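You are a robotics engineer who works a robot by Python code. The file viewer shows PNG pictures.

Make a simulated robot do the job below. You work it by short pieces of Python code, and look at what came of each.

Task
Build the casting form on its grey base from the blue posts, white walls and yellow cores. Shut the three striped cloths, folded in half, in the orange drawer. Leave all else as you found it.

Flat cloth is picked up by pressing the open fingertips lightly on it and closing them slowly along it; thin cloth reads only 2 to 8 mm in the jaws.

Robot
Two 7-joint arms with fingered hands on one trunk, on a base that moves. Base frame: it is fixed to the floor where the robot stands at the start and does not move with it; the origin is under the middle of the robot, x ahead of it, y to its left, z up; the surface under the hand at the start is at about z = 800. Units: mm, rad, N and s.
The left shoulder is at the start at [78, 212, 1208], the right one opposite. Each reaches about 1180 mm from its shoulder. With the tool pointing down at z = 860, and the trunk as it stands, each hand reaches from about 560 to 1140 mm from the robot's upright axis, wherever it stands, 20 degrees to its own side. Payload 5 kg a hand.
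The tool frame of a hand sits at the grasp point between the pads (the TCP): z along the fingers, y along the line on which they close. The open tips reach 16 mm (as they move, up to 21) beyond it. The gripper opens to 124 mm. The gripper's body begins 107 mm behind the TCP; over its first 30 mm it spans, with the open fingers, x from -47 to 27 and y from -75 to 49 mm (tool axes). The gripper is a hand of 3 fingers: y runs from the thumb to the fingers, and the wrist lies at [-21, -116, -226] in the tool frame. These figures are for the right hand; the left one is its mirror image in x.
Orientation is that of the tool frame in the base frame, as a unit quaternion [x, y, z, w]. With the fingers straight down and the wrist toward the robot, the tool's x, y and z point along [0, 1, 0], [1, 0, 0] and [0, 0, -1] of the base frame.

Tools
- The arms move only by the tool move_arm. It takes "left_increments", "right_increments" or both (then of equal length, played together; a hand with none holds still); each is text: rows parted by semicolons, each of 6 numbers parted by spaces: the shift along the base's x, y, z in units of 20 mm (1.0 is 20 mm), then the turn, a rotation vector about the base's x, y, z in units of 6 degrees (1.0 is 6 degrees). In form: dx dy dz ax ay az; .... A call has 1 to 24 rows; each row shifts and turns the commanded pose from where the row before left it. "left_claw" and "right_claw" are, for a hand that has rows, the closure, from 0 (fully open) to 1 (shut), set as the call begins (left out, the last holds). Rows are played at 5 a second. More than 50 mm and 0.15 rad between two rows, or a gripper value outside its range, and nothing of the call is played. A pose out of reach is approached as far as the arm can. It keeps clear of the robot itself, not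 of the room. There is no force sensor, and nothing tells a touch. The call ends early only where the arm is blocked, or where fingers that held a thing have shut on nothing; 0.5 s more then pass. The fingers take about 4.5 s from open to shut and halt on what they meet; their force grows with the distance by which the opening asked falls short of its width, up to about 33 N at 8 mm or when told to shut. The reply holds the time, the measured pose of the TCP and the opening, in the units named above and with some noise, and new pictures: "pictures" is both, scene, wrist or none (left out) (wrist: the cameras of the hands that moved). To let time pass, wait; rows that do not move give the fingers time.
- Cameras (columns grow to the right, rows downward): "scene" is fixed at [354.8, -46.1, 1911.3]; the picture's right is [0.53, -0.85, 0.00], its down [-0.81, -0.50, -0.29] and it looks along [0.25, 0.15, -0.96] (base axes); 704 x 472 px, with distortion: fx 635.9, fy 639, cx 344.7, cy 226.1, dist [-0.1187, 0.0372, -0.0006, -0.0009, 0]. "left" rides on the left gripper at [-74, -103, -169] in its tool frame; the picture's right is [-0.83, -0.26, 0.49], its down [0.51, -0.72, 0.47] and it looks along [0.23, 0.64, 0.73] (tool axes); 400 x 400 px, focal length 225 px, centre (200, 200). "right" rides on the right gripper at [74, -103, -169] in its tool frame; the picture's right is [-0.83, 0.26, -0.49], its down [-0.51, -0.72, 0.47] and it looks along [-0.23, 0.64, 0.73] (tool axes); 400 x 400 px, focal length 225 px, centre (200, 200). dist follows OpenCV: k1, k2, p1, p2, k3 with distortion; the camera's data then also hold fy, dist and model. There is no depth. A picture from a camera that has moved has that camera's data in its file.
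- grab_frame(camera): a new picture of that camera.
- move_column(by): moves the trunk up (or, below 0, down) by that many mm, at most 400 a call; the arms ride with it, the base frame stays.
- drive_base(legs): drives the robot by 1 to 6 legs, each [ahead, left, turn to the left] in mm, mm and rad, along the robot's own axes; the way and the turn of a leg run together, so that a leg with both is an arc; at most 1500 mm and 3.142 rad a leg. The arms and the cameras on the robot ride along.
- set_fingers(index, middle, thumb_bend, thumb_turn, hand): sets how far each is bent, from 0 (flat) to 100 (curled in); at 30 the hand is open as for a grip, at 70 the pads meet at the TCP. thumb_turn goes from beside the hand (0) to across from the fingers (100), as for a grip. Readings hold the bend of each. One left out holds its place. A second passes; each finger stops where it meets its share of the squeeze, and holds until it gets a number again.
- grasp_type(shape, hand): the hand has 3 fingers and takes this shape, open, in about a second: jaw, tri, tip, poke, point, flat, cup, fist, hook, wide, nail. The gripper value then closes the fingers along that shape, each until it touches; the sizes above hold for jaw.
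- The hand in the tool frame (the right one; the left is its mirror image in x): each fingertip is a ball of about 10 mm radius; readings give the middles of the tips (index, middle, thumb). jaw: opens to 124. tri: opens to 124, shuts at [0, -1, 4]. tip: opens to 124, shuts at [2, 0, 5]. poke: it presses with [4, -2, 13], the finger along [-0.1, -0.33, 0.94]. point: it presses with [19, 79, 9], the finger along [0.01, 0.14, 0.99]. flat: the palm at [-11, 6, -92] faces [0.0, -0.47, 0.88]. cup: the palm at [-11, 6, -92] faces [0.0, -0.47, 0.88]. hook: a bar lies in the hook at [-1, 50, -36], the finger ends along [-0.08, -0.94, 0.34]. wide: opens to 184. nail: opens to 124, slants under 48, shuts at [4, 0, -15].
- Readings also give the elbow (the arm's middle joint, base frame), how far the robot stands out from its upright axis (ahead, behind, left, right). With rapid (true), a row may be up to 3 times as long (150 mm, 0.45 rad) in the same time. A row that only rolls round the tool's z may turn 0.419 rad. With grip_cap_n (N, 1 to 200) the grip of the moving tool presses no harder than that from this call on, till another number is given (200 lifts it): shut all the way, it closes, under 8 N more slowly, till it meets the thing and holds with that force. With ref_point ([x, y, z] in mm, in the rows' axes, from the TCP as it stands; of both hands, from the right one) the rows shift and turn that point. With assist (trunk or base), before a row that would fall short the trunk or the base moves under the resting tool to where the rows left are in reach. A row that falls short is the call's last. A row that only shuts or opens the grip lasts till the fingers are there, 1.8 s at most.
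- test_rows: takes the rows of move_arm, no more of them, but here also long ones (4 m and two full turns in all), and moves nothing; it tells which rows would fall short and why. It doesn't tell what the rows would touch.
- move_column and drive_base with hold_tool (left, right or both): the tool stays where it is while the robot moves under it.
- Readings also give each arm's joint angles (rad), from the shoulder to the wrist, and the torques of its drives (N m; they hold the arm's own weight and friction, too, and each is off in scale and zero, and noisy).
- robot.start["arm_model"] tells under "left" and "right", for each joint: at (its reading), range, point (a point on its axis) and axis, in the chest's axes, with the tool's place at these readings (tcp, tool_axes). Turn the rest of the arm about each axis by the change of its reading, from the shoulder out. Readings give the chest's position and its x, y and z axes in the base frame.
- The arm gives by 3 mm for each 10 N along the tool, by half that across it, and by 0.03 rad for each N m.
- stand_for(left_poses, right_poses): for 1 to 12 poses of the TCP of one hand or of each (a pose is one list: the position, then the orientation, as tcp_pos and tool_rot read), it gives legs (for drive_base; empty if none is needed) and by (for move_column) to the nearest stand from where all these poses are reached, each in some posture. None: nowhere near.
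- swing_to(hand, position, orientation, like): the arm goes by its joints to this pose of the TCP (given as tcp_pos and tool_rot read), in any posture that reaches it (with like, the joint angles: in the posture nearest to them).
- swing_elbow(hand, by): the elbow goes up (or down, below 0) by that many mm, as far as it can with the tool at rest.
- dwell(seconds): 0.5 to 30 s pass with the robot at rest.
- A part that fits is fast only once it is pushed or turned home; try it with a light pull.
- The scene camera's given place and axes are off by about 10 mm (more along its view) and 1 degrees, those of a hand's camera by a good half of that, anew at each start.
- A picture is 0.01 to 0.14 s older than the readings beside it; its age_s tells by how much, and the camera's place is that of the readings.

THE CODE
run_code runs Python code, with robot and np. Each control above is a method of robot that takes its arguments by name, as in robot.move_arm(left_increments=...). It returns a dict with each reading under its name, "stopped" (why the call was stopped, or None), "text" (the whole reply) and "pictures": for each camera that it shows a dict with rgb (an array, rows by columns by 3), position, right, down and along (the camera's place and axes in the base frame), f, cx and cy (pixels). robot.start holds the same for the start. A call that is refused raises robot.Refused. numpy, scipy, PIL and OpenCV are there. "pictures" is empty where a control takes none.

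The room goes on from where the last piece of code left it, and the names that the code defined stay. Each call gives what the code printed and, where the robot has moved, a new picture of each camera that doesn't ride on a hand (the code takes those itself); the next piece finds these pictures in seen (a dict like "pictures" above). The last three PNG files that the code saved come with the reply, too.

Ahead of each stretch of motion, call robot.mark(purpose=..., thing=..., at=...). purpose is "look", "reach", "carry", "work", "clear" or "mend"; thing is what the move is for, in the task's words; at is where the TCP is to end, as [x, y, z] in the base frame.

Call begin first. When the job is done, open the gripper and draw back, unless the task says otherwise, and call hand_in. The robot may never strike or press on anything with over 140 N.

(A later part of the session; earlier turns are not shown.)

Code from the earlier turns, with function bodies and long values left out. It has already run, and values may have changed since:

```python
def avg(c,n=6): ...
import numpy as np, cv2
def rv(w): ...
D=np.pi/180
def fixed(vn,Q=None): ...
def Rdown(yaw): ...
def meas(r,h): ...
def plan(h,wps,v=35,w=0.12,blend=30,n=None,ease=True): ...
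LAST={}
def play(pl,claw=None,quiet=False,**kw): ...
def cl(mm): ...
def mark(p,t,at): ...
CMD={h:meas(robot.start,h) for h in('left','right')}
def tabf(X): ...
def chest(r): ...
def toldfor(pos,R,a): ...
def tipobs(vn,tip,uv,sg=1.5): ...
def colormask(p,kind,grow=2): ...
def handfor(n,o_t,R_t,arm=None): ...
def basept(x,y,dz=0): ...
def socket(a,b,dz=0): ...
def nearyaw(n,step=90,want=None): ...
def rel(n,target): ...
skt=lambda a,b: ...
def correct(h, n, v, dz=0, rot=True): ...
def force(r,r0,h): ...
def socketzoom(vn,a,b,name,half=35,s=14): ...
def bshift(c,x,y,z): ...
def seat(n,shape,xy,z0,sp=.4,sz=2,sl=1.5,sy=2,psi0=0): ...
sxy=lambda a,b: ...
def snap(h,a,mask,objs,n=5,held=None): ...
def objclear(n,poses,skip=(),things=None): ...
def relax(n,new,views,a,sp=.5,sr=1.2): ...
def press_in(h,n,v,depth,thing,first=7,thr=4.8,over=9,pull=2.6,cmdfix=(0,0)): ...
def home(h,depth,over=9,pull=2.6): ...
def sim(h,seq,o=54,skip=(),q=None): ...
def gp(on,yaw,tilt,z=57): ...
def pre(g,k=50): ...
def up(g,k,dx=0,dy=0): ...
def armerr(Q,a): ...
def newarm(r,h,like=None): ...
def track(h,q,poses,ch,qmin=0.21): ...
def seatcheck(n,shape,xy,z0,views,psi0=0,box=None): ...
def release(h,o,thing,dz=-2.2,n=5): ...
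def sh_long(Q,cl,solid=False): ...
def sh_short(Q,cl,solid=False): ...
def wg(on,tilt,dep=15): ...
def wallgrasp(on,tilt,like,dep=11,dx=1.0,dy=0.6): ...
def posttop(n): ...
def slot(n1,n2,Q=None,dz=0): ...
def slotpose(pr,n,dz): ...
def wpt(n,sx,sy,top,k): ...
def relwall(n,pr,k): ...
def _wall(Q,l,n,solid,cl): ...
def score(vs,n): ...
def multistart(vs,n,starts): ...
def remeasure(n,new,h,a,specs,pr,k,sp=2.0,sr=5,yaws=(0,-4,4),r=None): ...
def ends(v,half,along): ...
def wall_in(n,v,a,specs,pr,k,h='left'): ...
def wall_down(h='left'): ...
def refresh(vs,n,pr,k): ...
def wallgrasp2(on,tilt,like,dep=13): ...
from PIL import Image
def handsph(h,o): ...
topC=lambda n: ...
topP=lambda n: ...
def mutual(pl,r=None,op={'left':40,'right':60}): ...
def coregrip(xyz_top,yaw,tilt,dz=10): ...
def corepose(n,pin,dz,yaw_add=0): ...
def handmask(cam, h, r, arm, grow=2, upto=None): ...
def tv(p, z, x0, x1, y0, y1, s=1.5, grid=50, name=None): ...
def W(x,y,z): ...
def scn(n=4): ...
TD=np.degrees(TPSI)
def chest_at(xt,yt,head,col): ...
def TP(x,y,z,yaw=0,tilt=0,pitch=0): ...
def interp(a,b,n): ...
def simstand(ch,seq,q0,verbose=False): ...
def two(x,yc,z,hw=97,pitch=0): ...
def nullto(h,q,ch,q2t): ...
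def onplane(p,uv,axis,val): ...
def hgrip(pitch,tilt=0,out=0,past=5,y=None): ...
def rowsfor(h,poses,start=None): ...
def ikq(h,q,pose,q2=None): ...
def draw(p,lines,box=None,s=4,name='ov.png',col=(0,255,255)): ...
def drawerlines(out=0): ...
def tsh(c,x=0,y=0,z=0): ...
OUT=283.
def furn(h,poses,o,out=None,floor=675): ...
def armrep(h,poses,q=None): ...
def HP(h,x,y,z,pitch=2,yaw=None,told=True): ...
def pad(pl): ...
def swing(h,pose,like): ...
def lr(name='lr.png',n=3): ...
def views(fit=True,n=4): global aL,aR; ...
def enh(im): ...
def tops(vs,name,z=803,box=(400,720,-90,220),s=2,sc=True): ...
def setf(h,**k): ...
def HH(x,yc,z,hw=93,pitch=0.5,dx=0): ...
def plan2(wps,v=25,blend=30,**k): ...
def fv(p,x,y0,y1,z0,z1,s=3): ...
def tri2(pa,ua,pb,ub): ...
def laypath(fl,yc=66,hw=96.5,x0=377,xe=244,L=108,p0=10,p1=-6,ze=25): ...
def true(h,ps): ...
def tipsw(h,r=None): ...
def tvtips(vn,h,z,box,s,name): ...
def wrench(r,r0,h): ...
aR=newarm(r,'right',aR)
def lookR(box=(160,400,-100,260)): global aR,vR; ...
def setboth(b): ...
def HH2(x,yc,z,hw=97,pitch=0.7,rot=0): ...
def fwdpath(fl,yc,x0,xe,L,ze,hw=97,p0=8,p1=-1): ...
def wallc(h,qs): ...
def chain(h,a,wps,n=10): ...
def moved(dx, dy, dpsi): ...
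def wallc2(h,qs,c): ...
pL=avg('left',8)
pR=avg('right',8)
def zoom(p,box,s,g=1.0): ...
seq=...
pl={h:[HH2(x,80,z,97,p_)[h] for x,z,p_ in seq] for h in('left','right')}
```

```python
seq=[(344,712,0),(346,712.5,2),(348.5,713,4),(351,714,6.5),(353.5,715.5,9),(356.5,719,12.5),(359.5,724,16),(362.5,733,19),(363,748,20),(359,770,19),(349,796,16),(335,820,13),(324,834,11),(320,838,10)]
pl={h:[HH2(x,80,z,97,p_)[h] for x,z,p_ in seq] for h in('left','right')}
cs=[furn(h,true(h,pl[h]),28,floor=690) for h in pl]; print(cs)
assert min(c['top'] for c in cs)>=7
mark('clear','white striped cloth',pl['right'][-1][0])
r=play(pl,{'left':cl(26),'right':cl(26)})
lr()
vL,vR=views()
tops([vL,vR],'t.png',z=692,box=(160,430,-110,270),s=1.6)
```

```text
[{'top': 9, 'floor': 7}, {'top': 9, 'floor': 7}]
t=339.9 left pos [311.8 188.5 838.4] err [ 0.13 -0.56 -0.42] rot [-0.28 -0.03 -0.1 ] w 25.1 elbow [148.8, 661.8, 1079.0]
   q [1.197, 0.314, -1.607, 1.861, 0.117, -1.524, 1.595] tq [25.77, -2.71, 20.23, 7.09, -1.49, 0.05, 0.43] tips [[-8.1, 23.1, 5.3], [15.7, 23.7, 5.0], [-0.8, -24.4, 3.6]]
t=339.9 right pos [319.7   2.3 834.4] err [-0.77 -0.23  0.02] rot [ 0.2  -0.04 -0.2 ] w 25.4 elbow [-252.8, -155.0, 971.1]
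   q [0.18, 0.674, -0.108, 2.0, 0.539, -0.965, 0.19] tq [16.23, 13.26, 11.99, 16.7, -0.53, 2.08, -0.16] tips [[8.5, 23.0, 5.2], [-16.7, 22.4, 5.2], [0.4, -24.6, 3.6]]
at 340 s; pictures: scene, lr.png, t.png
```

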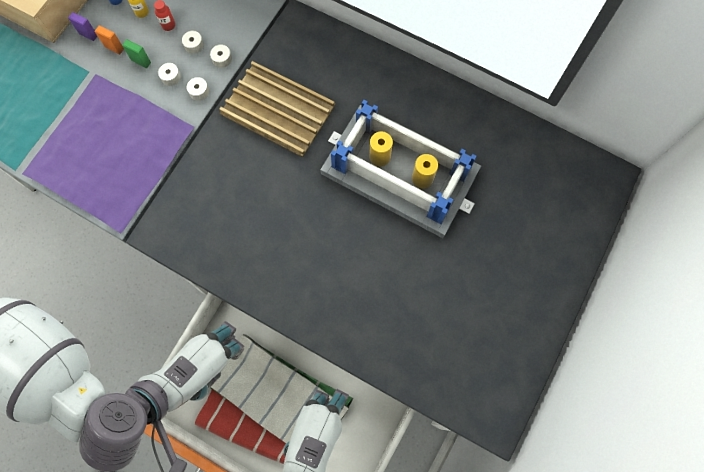

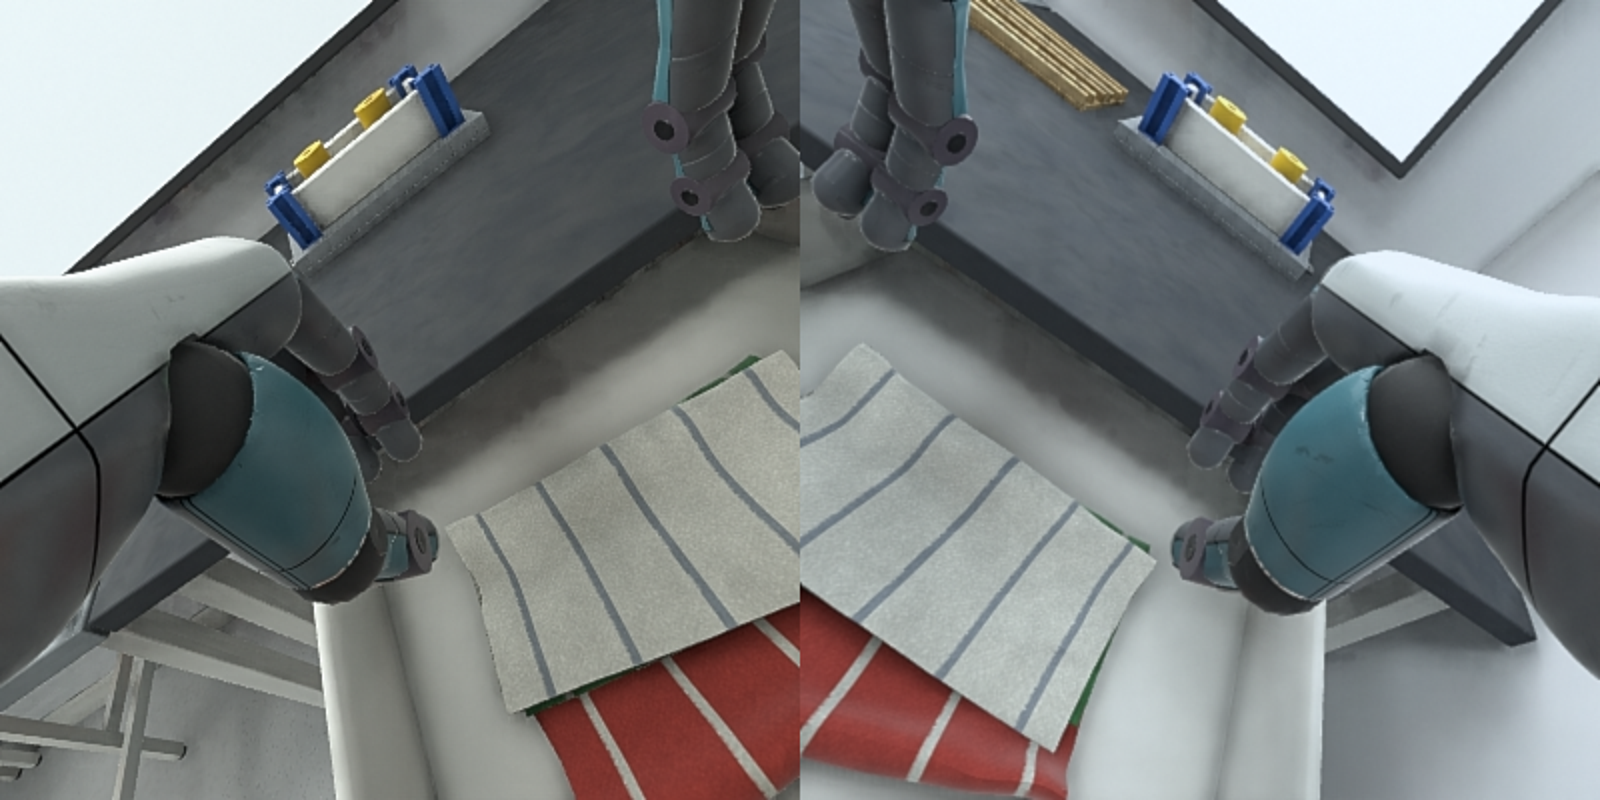

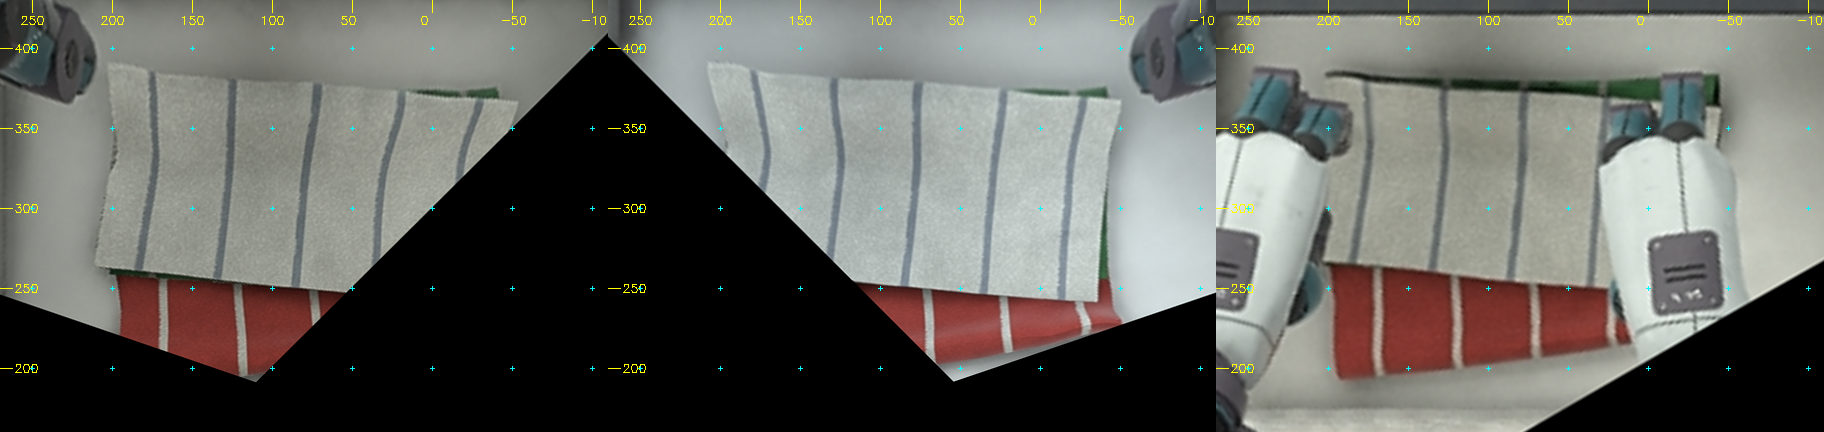

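```python
pL=avg('left',8); pR=avg('right',8)
Image.fromarray(np.hstack([zoom(pL,(210,245,330,375),7,.8),zoom(pR,(90,260,210,390),7,.8)])).save('z.png')
draw(scn(4),drawerlines(OUT),(100,250,460,472),3,'ov.png')
r=LAST['r']; ch=chest(r)
def RP(x,y,z,p_,t=0): return toldfor(W(x,y,z),Rdown(TD)@rv(np.array([-p_*D,0,0]))@rv(np.array([0,-t*D,0])),aR)
for pitch,yy in [(47,64),(50,64),(50,90),(55,70),(60,70)]:
    g=hgrip(pitch,3,OUT,past=3,y=yy); gt=toldfor(*g,aR); g2=hgrip(pitch,3,0,past=3,y=yy); gt2=toldfor(*g2,aR)
    a=plan('right',[RP(200,30,848,26,1),RP(105,yy,822,pitch-7,2),pre(gt,62),pre(gt,25),gt],v=28,blend=35)
    print(pitch,yy,furn('right',true('right',a),26),furn('right',[g2],26,out=0),furn('right',[g2],12,out=0))
    q=armrep('right',a); 
    o=track('right',q,interp(gt,gt2,15),ch); Qs=np.array([x for x,_ in o]); print('   push',wallc2('right',Qs,ch),Qs[-1])
```

```text
47 64 {'front': 4, 'floor': 40, 'bar': 4} {'top': 5, 'front': 4, 'floor': 40, 'bar': 5} {'top': 10, 'front': 9, 'floor': 38, 'bar': -1}
right wall 110 drawer 180 table 289 qlim 22 maxstep 0.22 ik 0 q [-0.47  0.21  0.02  1.91  0.21  0.27 -0.06] elbow [-531.   79.  971.]
   push 302 [ 0.11  0.21 -0.1   1.57  1.01  0.07 -0.84]
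50 64 {'front': 5, 'floor': 39, 'bar': 4} {'top': 7, 'front': 5, 'floor': 39, 'bar': 5} {'top': 12, 'front': 9, 'floor': 37, 'bar': -1}
right wall 110 drawer 180 table 289 qlim 23 maxstep 0.17 ik 0 q [-0.46  0.21  0.01  1.88  0.2   0.35 -0.05] elbow [-529.   79.  969.]
   push 303 [ 0.11  0.21 -0.11  1.54  0.58  0.14 -0.41]
50 90 {'front': 5, 'floor': 39, 'bar': 4} {'top': 7, 'front': 5, 'floor': 39, 'bar': 5} {'top': 12, 'front': 9, 'floor': 37, 'bar': -1}
right wall 110 drawer 180 table 289 qlim 22 maxstep 0.47 ik 0 q [-0.46  0.25 -0.08  1.89  0.46  0.37 -0.32] elbow [-527.   63.  972.]
   push 305 [ 0.11  0.21 -0.16  1.55  0.89  0.17 -0.72]
55 70 {'front': 6, 'floor': 37, 'bar': 4} {'top': 11, 'front': 6, 'floor': 37, 'bar': 5} {'top': 15, 'front': 10, 'floor': 36, 'bar': 0}
right wall 110 drawer 180 table 289 qlim 23 maxstep 0.21 ik 0 q [-0.45  0.21 -0.01  1.82  0.22  0.48 -0.07] elbow [-523.   79.  965.]
   push 303 [ 0.11  0.21 -0.13  1.49  0.44  0.28 -0.27]
60 70 {'front': 7, 'floor': 35, 'bar': 4} {'top': 14, 'front': 7, 'floor': 35, 'bar': 6} {'top': 19, 'front': 11, 'floor': 34, 'bar': -1}
right wall 110 drawer 180 table 289 qlim 24 maxstep 0.23 ik 0 q [-0.43  0.21 -0.02  1.76  0.21  0.61 -0.06] elbow [-515.   79.  960.]
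   push 303 [ 0.13  0.21 -0.15  1.43  0.37  0.41 -0.19]
at 340 s; pictures: z.png, ov.png
```

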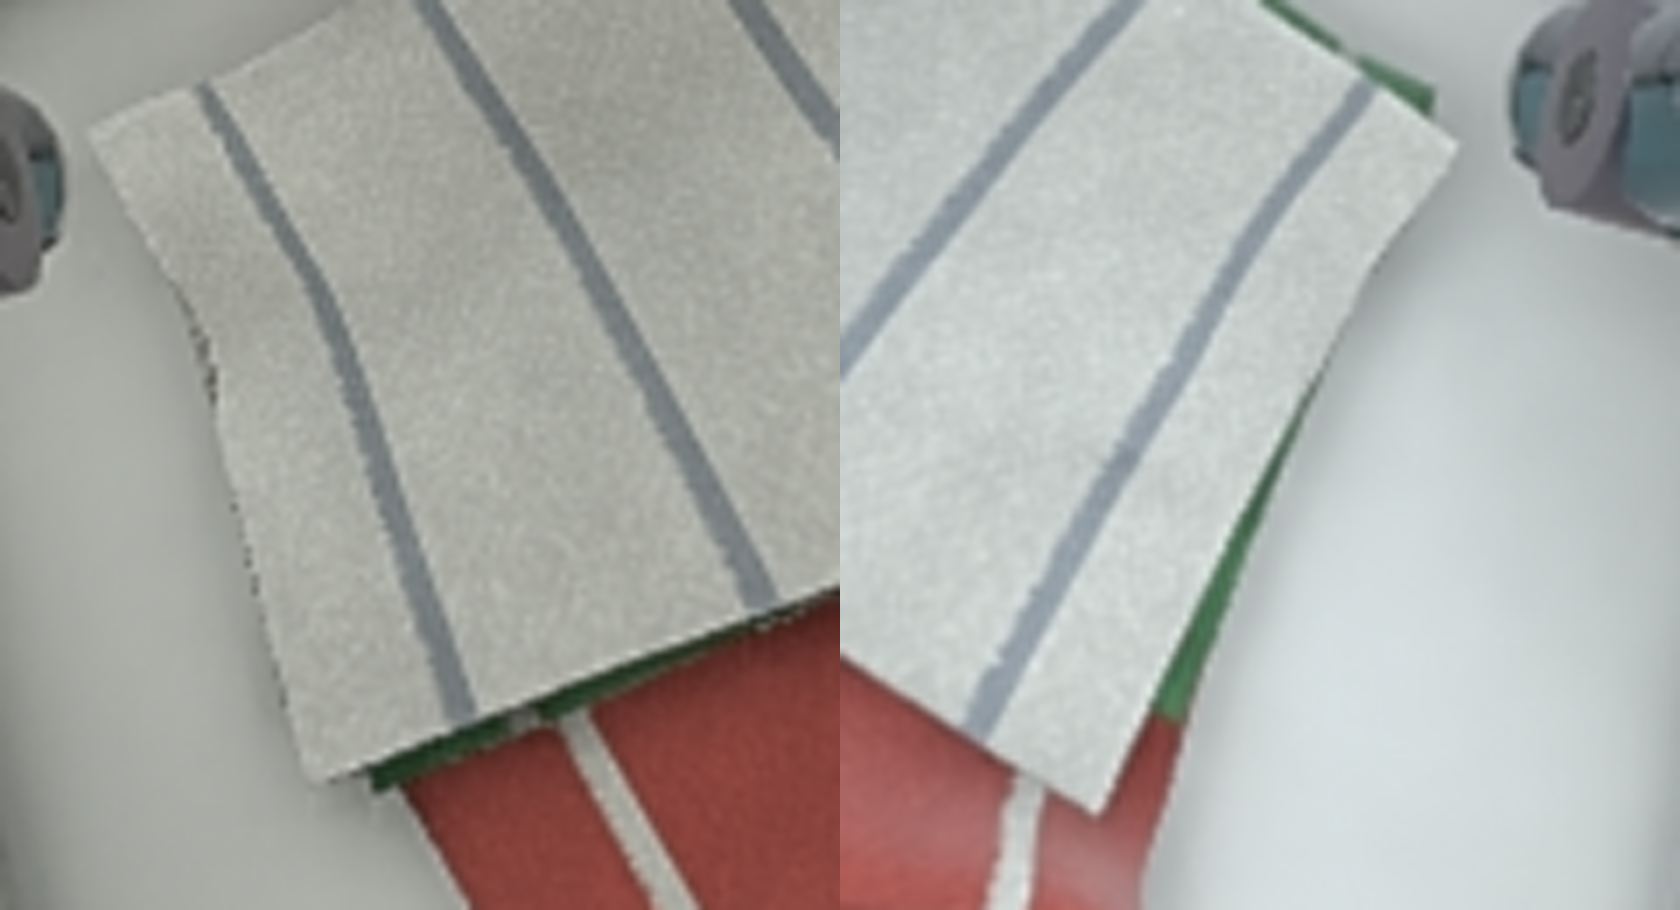

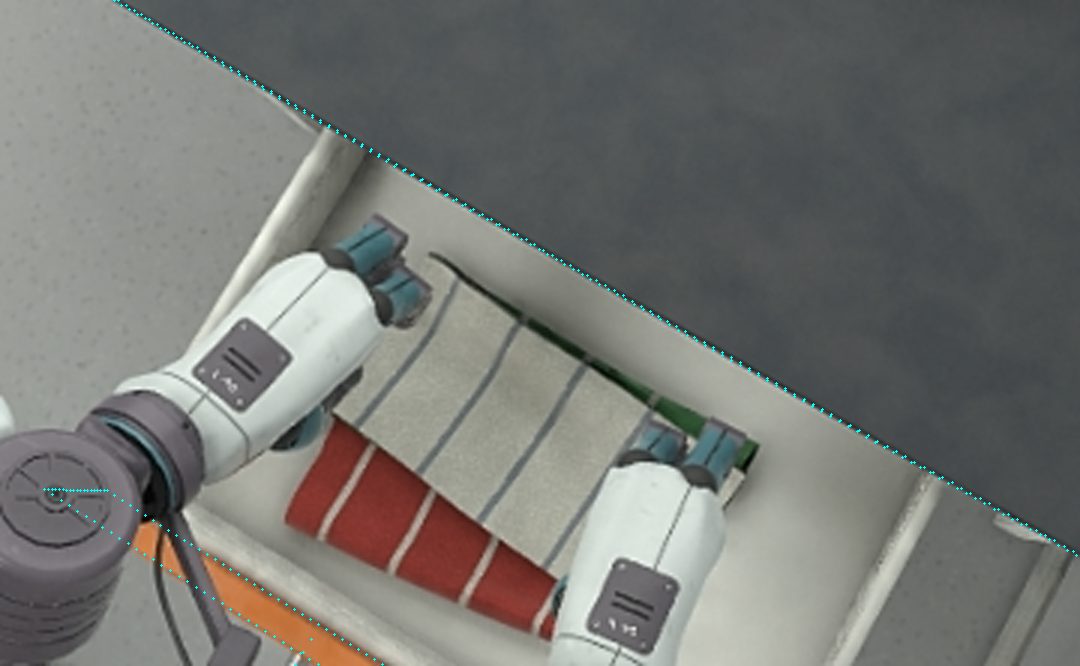

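```python
PIT,YY=54,64
g=hgrip(PIT,3,OUT,past=4,y=YY); gt=toldfor(*g,aR)
aRr=plan('right',[RP(205,15,850,26,1),RP(105,YY-8,822,PIT-8,2),pre(gt,66),pre(gt,38)],v=26,blend=40)
n=len(aRr)
aLl=plan('left',[HP('left',300,300,875,10,-3),HP('left',270,450,905,12,0)],n=n,blend=60)
pl={'left':aLl,'right':aRr}
for h in pl: print(h,furn(h,true(h,pl[h]),30 if h=='right' else 100)); armrep(h,pl[h])
print(n,mutual(pl,op={'left':70,'right':30}))
o=track('right',r['right_joint angles'],aRr,ch); print(np.array([x for x,_ in o]))
t=robot.test_rows(left_increments=rowsfor('left',pl['left']),right_increments=rowsfor('right',pl['right'])); print(t['text'][:600])
```

```text
left {'top': 48}
left wall 487 drawer 199 table 270 qlim 15 maxstep 0.05 ik 0 q [ 1.19  0.92 -1.6   2.37  0.07 -1.51  1.64] elbow [  84.  907. 1162.]
right {'front': 29, 'bar': 21}
right wall 109 drawer 180 table 289 qlim 24 maxstep 0.16 ik 0 q [-0.53  0.21  0.02  1.91  0.2   0.46 -0.04] elbow [-554.   81.  989.]
15 [34, 51, 75, 101, 129, 158, 174, 192, 211, 235, 262, 292, 323, 342, 350]
[[ 0.14  0.66 -0.09  2.03  0.51 -0.94  0.2 ]
 [ 0.05  0.64 -0.05  2.09  0.44 -0.89  0.23]
 [-0.04  0.6  -0.01  2.15  0.37 -0.83  0.24]
 [-0.13  0.55  0.03  2.2   0.31 -0.77  0.25]
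 [-0.22  0.5   0.06  2.24  0.24 -0.68  0.25]
 [-0.3   0.44  0.09  2.27  0.19 -0.57  0.24]
 [-0.38  0.38  0.1   2.27  0.14 -0.43  0.23]
 [-0.45  0.33  0.1   2.26  0.1  -0.27  0.21]
 [-0.51  0.27  0.1   2.23  0.07 -0.11  0.18]
 [-0.56  0.23  0.1   2.19  0.05  0.05  0.16]
 [-0.58  0.21  0.09  2.13  0.12  0.19  0.07]
 [-0.59  0.21  0.06  2.06  0.17  0.31 -0.  ]
 [-0.58  0.21  0.04  1.98  0.19  0.42 -0.03]
 [-0.55  0.21  0.02  1.93  0.2   0.46 -0.04]
 [-0.53  0.21  0.02  1.91  0.2   0.46 -0.04]]
every row is in reach
left fingertips at the last pose, as now bent (base frame): [[272.0, 452.0, 906.0], [271.0, 476.0, 906.0], [226.0, 458.0, 897.0]]
right fingertips at the last pose, as now bent (base frame): [[96.0, 81.0, 747.0], [96.0, 57.0, 747.0], [68.0, 72.0, 710.0]]
at 340 s; pictures: scene
```

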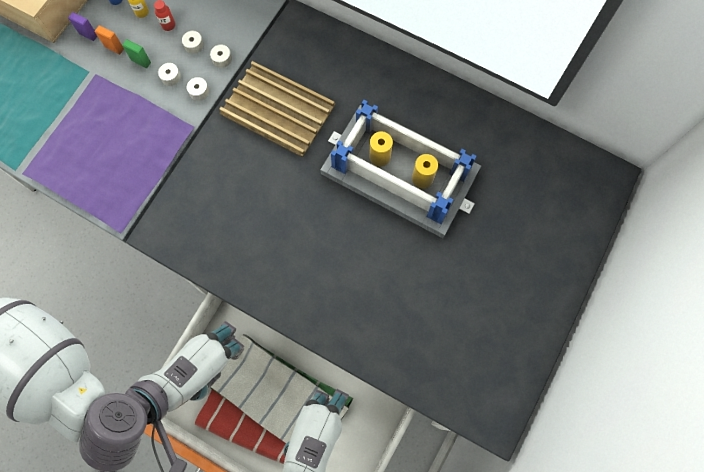

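```python
aLl=plan('left',[HP('left',305,280,868,10,-3),HP('left',290,370,890,12,0)],n=n,blend=60)
pl={'left':aLl,'right':aRr}
print(mutual(pl,op={'left':90,'right':30})); armrep('left',aLl)
mark('reach','orange drawer',gt[0])
r=play(pl,{'left':0.0,'right':cl(29)},grip_cap_n=30)
vL,vR=views()
draw(fixed(vR),drawerlines(OUT),None,2.5,'ov.png')
draw(fixed(vL),drawerlines(OUT),None,2.5,'ov2.png')
```

```text
[32, 45, 65, 89, 116, 127, 139, 152, 168, 190, 216, 243, 271, 286, 290]
left wall 484 drawer 198 table 270 qlim 27 maxstep 0.03 ik 0 q [ 1.19  0.71 -1.6   2.24  0.08 -1.59  1.65] elbow [ 132.  831. 1126.]
t=343.4 left pos [271.6 380.2 891. ] err [-0.47 -0.13  0.18] rot [ 0.08 -0.08 -0.21] w 117.8 elbow [89.0, 836.1, 1124.1]
   q [1.189, 0.714, -1.59, 2.243, 0.075, -1.59, 1.637] tq [21.67, 3.98, 18.54, 6.93, -1.54, -0.01, 0.46] tips [[-9.1, 71.5, 3.0], [14.9, 71.2, 4.6], [0.3, -71.9, 1.8]]
t=343.4 right pos [ 78.5  73.3 732.3] err [-0.29 -0.01  0.55] rot [ 0.07 -0.18 -0.28] w 29.0 elbow [-558.9, 83.8, 984.0]
   q [-0.525, 0.14, 0.073, 1.906, 0.009, 0.452, 0.119] tq [-11.22, 3.25, 3.84, 18.95, -0.21, 2.73, -0.07] tips [[7.6, 24.1, 5.9], [-16.2, 24.1, 4.8], [0.2, -25.3, 4.0]]
at 344 s; pictures: scene, ov.png, ov2.png
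```

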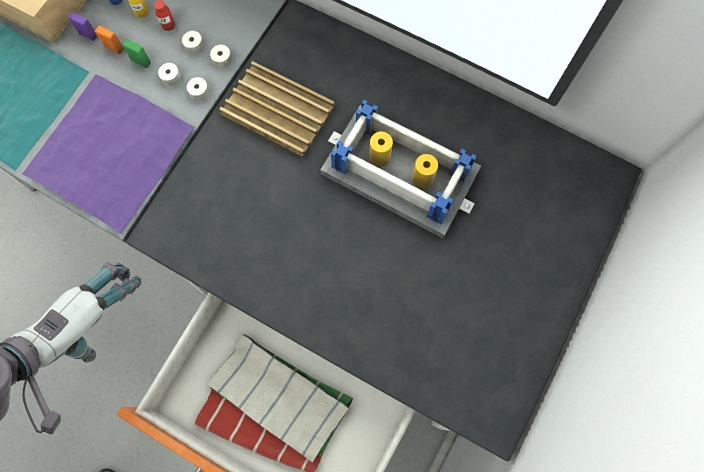

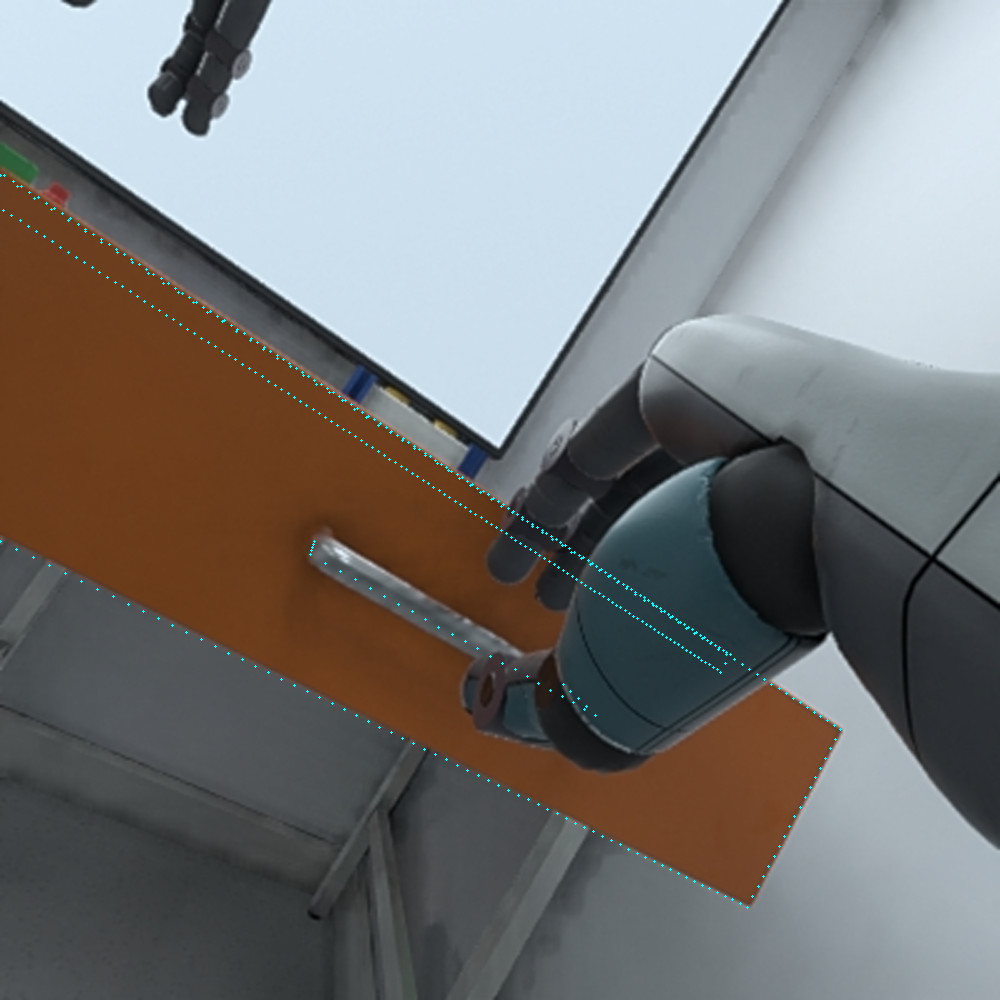

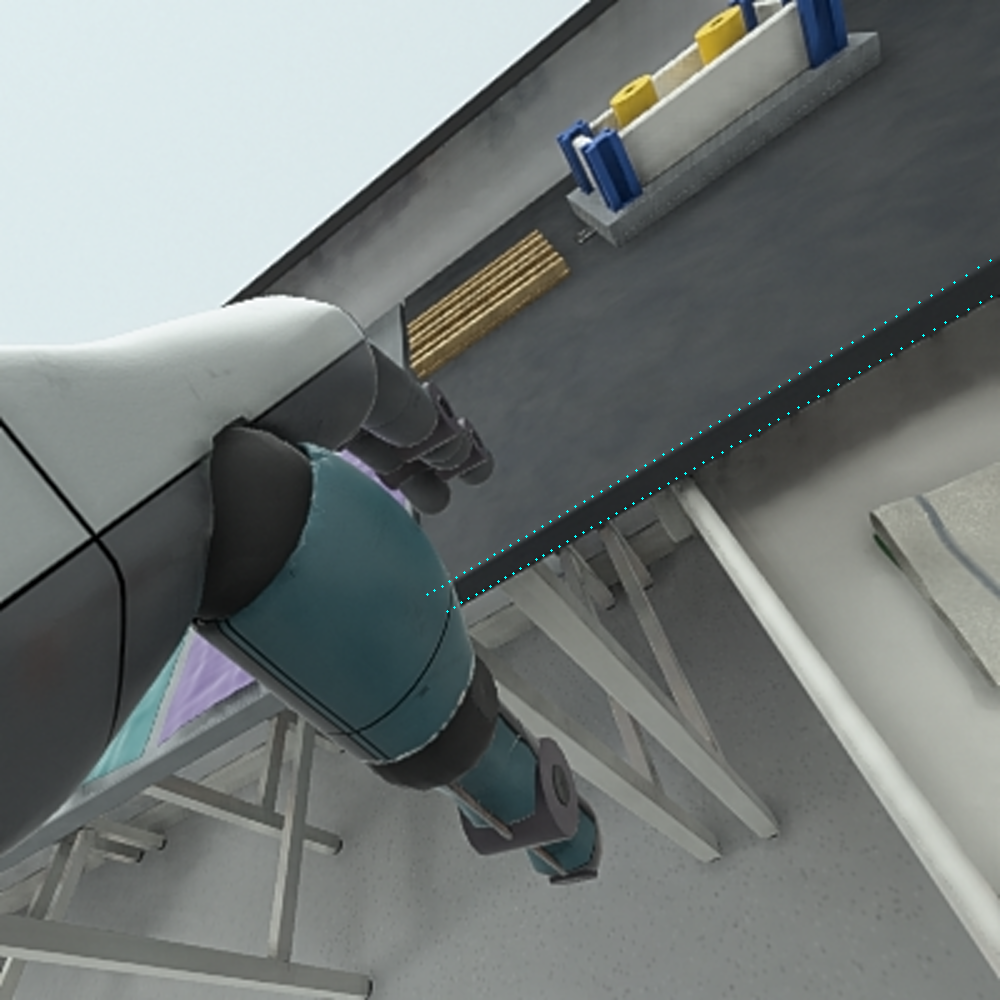

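```python
tv(scn(8),690,150,440,-170,310,2.6,50,'t.png')
gt=up(toldfor(*hgrip(PIT,3,OUT,past=3.5,y=YY),aR),2.2)
a=plan('right',[gt],v=11)
r=play({'right':a})
r0=r
r=play({'right':[gt]*4},{'right':1.0},grip_cap_n=30)
print(force(r,r0,'right').round(1))
Image.fromarray(avg('right',3)['rgb'].astype(np.uint8)).resize((900,900),Image.BICUBIC).save('r.png')
```

```text
t=348.5 right pos [109.3  72.8 711.9] err [ 0.08 -0.1  -0.13] rot [ 0.11 -0.14  0.01] w 29.0 elbow [-529.0, 81.1, 961.9]
   q [-0.449, 0.147, 0.058, 1.836, 0.005, 0.447, 0.119] tq [-9.64, 2.29, 3.14, 19.1, -0.3, 2.7, -0.25] tips [[7.6, 24.1, 5.9], [-16.2, 24.1, 4.8], [0.2, -25.3, 4.0]]
t=350.7 right pos [111.   72.5 709.8] err [ 1.78 -0.4  -2.23] rot [ 0.22 -0.03 -0.03] w 2.0 elbow [-528.0, 81.0, 960.8]
   q [-0.445, 0.147, 0.058, 1.831, 0.007, 0.447, 0.12] tq [-10.62, 2.09, 3.28, 22.65, -0.17, 4.76, 0.1] tips [[9.0, 6.2, 4.1], [-15.0, 8.8, 4.3], [1.5, -11.3, 2.6]]
[-6.2  0.7  8.2]
at 351 s; pictures: scene, t.png, r.png
```

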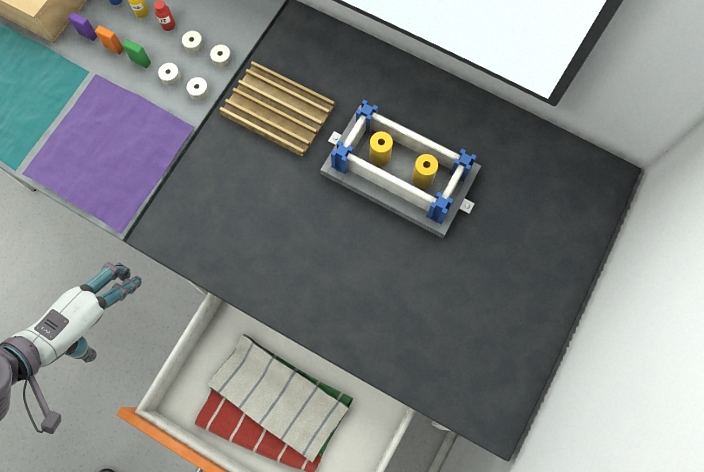

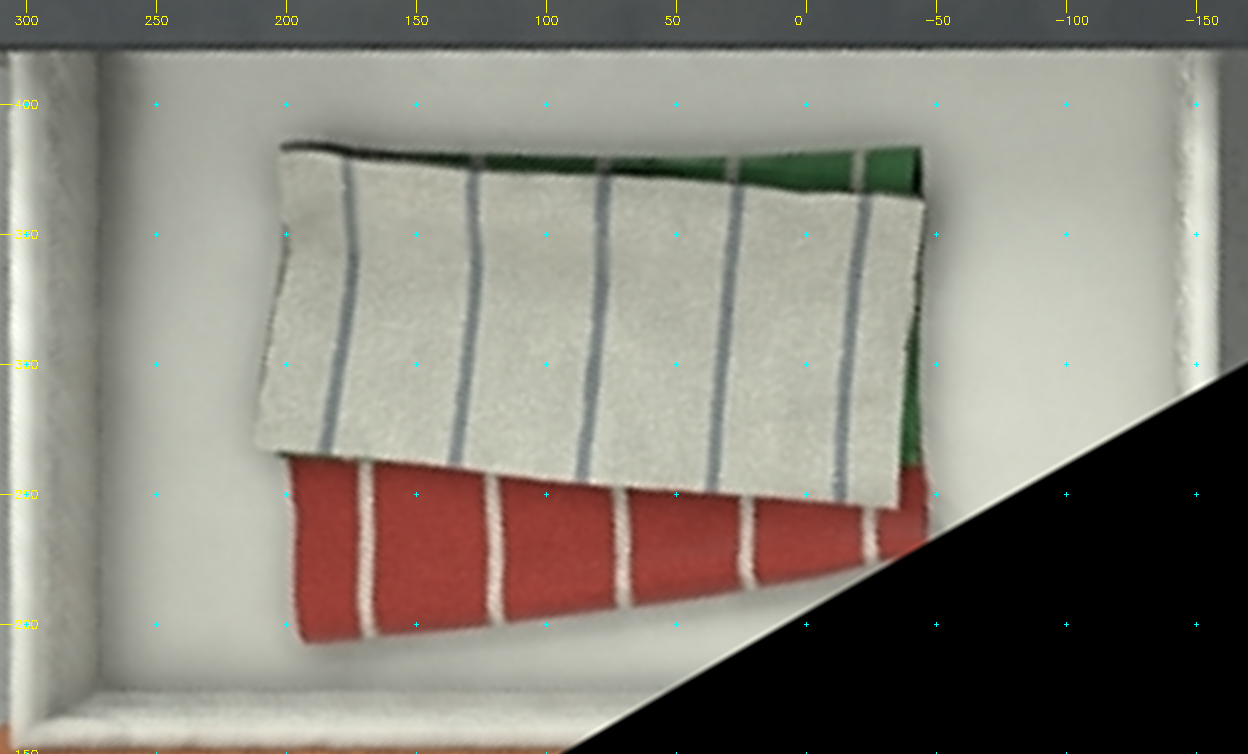

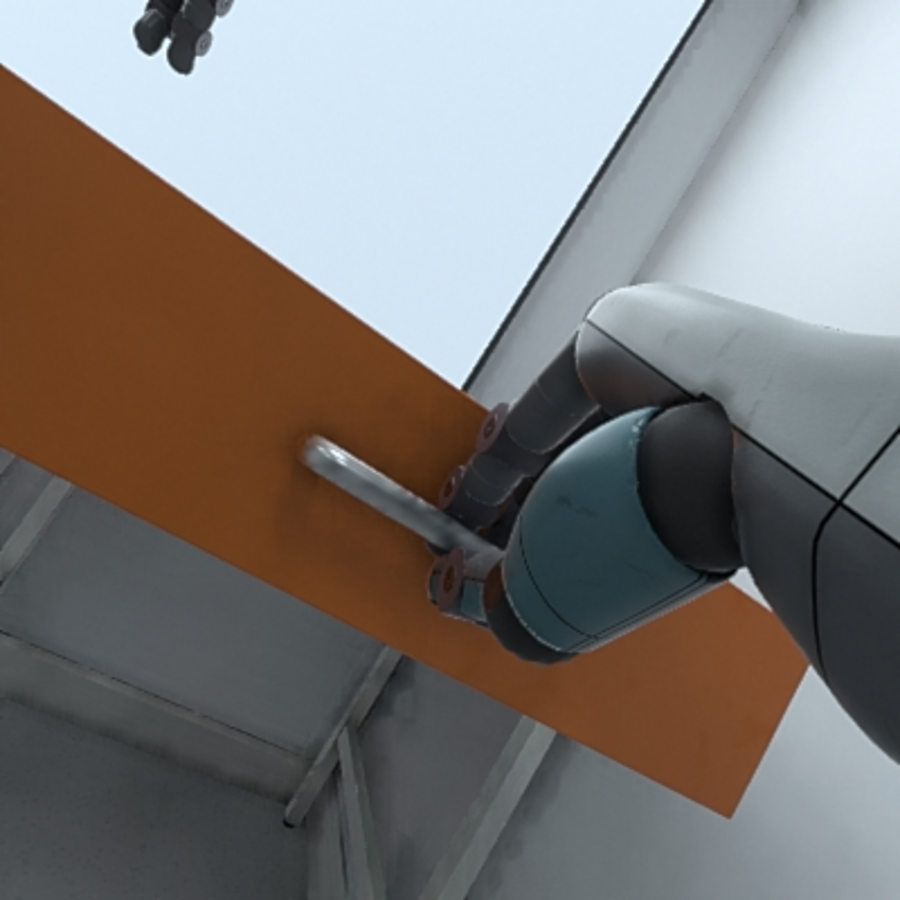

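```python
g1=tsh(up(gt,-1.5),x=265)
a=plan('right',[g1],v=17)
armrep('right',a); print(len(a))
mark('work','orange drawer',tsh(gt,x=287)[0])
r=play({'right':a})
print(force(r,r0,'right').round(1))
vL,vR=views()
draw(fixed(vR),drawerlines(OUT-265),None,2.5,'ov.png')
draw(fixed(vL),drawerlines(OUT-265),None,2.5,'ov2.png')
```

```text
right wall 304 drawer -43 table 229 qlim 61 maxstep 0.03 ik 0 q [ 0.08  0.21 -0.11  1.53  0.4   0.25 -0.23] elbow [-296.   61.  881.]
18
t=355.1 right pos [368.2  86.7 704.9] err [-5.69  0.58 -5.63] rot [ 0.11 -0.14  0.01] w 0.7 elbow [-303.9, 79.9, 876.0]
   q [0.065, 0.133, -0.023, 1.525, -0.005, 0.251, 0.106] tq [27.37, 2.89, 4.78, 33.28, 0.13, 7.01, -0.03] tips [[6.7, 1.7, 2.9], [-15.3, 0.0, -0.1], [-1.0, -10.0, 1.9]]
[48.4 -0.3  9.3]
at 356 s; pictures: scene, ov.png, ov2.png
```

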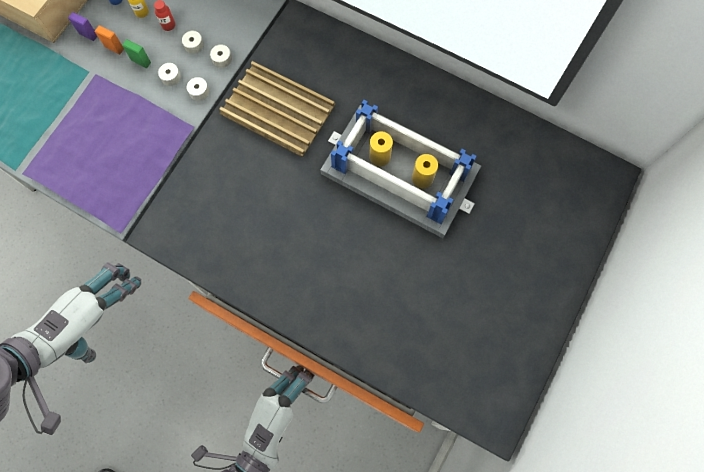

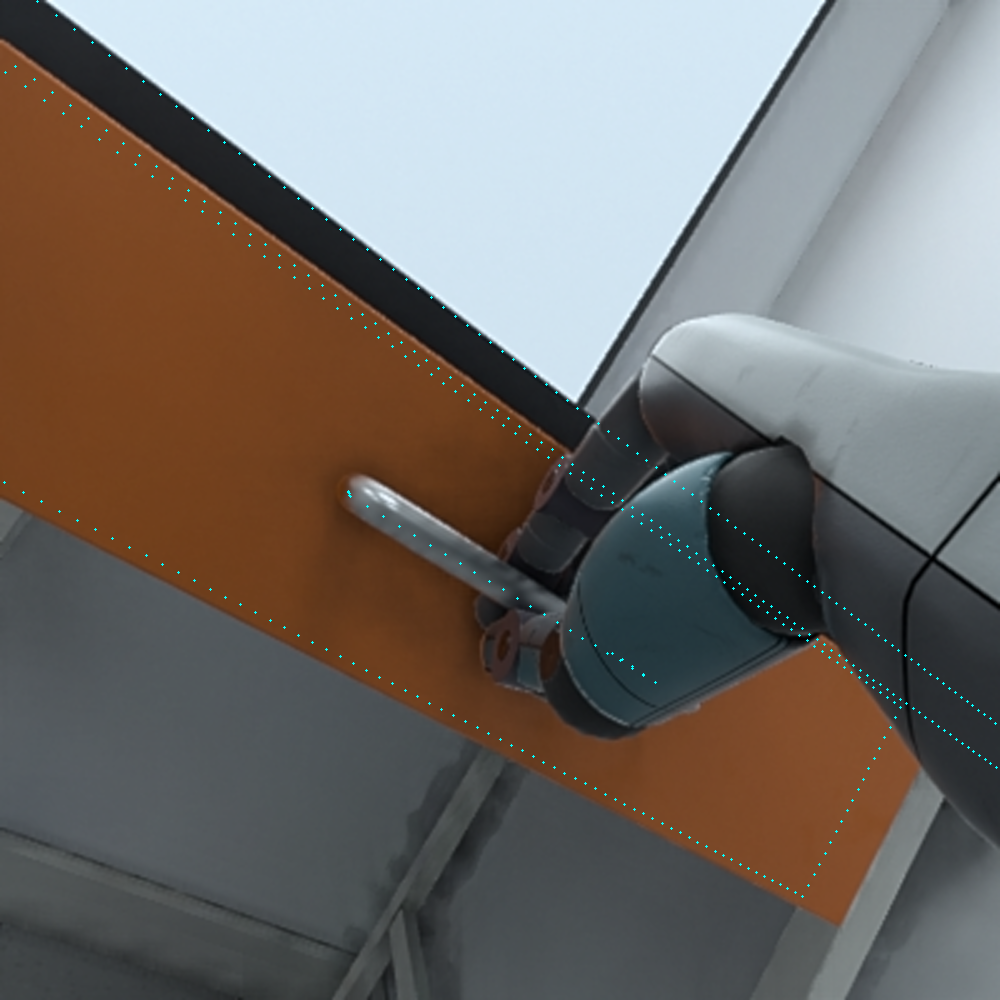

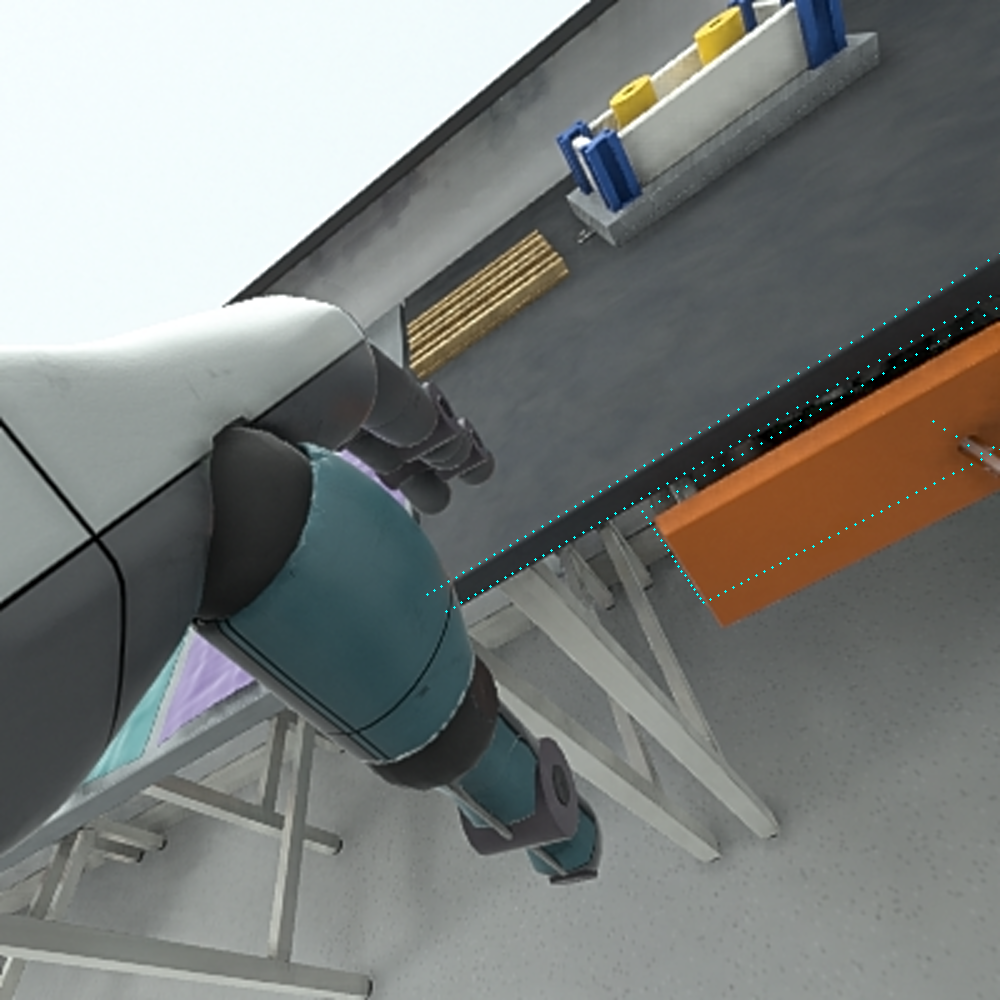

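```python
pS=scn(6)
ims=[]
for o_ in (34,38,42):
    draw(fixed(vL),drawerlines(o_),(240,110,400,270),3.5,'tmp1.png'); A=np.array(Image.open('tmp1.png').convert('RGB'))
    draw(pS,drawerlines(o_),(170,270,330,430),3.5,'tmp2.png'); B=np.array(Image.open('tmp2.png').convert('RGB'))
    ims.append(np.vstack([A,B]))
Image.fromarray(np.hstack(ims)).save('ov.png')
m=meas(LAST['r'],'right'); mt=true('right',[m])[0]; print(tabf(mt[0]),tipsw('right'))
for dx in (0,20,38,44): print(dx,furn('right',[tsh(mt,x=dx)],2,out=max(0,38-dx)),furn('right',[tsh(mt,x=dx)],26,out=max(0,38-dx)))
```

```text
[371.87  64.68 708.52] [[375.5   71.22 708.  ]
 [371.15  49.4  709.02]
 [367.51  63.6  699.33]]
0 {'top': 41, 'front': -2, 'floor': 21, 'bar': -3} {'top': 33, 'front': -9, 'floor': 22, 'bar': 7}
20 {'top': 23, 'front': -2, 'floor': 21, 'bar': -3} {'top': 16, 'front': -9, 'floor': 22, 'bar': 7}
38 {'top': 7, 'front': -2, 'floor': 21, 'bar': -3} {'top': 1, 'front': -9, 'floor': 22, 'bar': 7}
44 {'top': 2, 'front': -8, 'floor': 17, 'bar': -5} {'top': -4, 'front': -15, 'floor': 16, 'bar': 6}
at 358 s; pictures: tmp1.png, tmp2.png, ov.png
```

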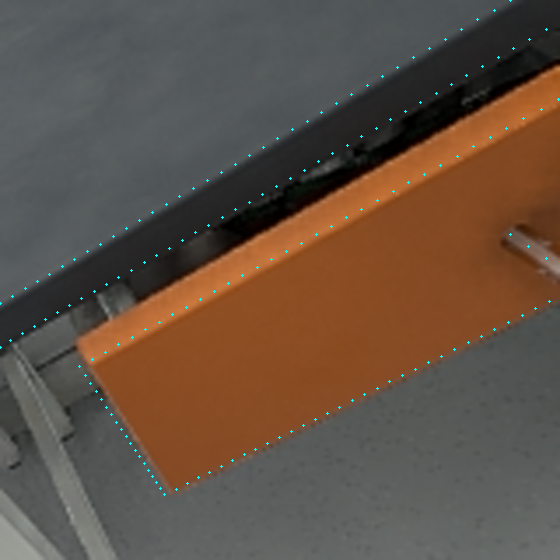

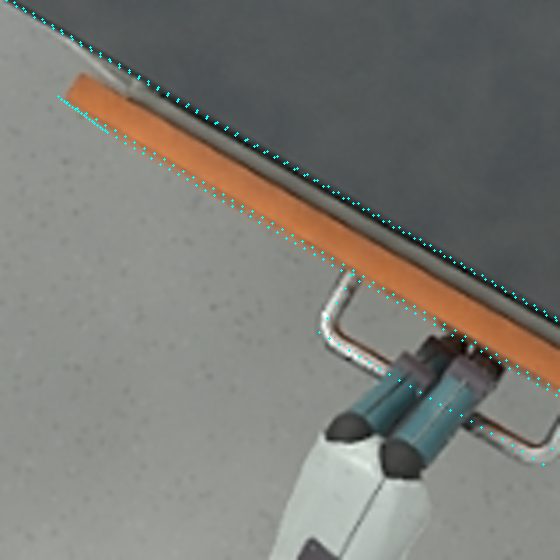

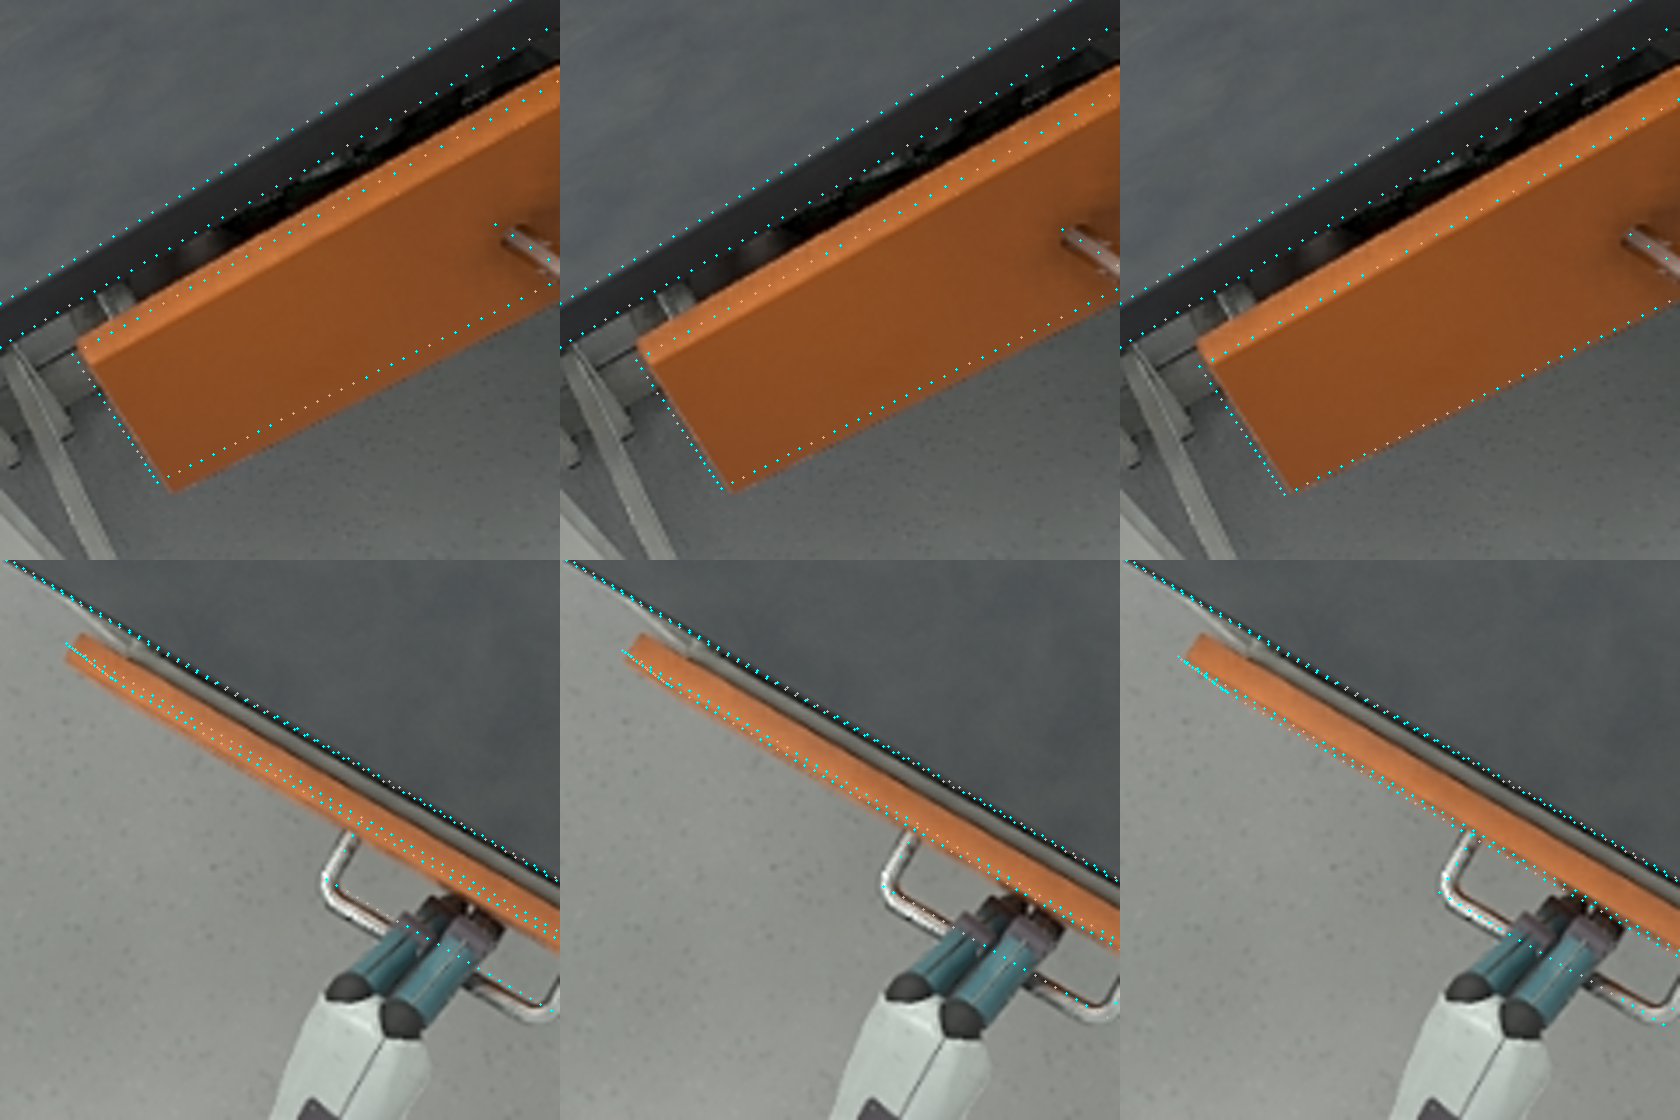

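```python
c0=CMD['right']; rA=LAST['r']
bar=c0[0]+W(-26,0,3)
def rotabout(c,pt,dp,dx,dz):
    Rm=c[1]@rv(np.array([-dp*D,0,0]))@c[1].T
    return (pt+Rm@(c[0]-pt)+W(dx,0,dz),Rm@c[1])
xs=[5,13,21,28,34,38,41,43]
a=[rotabout(c0,bar,6*min(1,x/34),x,-4*min(1,x/28)) for x in xs]
off=m[0]-c0[0]
print([furn('right',true('right',[(p_[0]+off*[1,1,.3],p_[1])]),2,out=max(0,41-x)).get('top') for p_,x in zip(a,xs)])
r=play({'right':a})
print(force(r,rA,'right').round(1))
vL,vR=views(); pS=scn(6)
draw(fixed(vL),drawerlines(0),(240,110,400,270),5,'tmp1.png'); draw(pS,drawerlines(0),(170,270,330,430),5,'tmp2.png')
draw(fixed(vR),drawerlines(0),None,2.5,'ov.png')
```

```text
[35, 29, 23, 19, 15, 11, 8, 7]
t=362.2 right pos [410.4  88.8 705.5] err [-6.6   0.46 -3.76] rot [0.11 0.32 0.22] w 0.0 elbow [-257.0, 85.1, 873.0]
   q [0.162, 0.119, -0.028, 1.377, -0.009, 0.398, 0.099] tq [30.43, 2.78, 4.09, 29.05, 0.23, 5.3, -0.25] tips [[7.2, 1.5, 2.2], [-15.0, 0.1, 1.2], [-2.0, -9.6, 2.4]]
[14.5 -0.1 -9.6]
at 363 s; pictures: scene, tmp1.png, tmp2.png, ov.png
```

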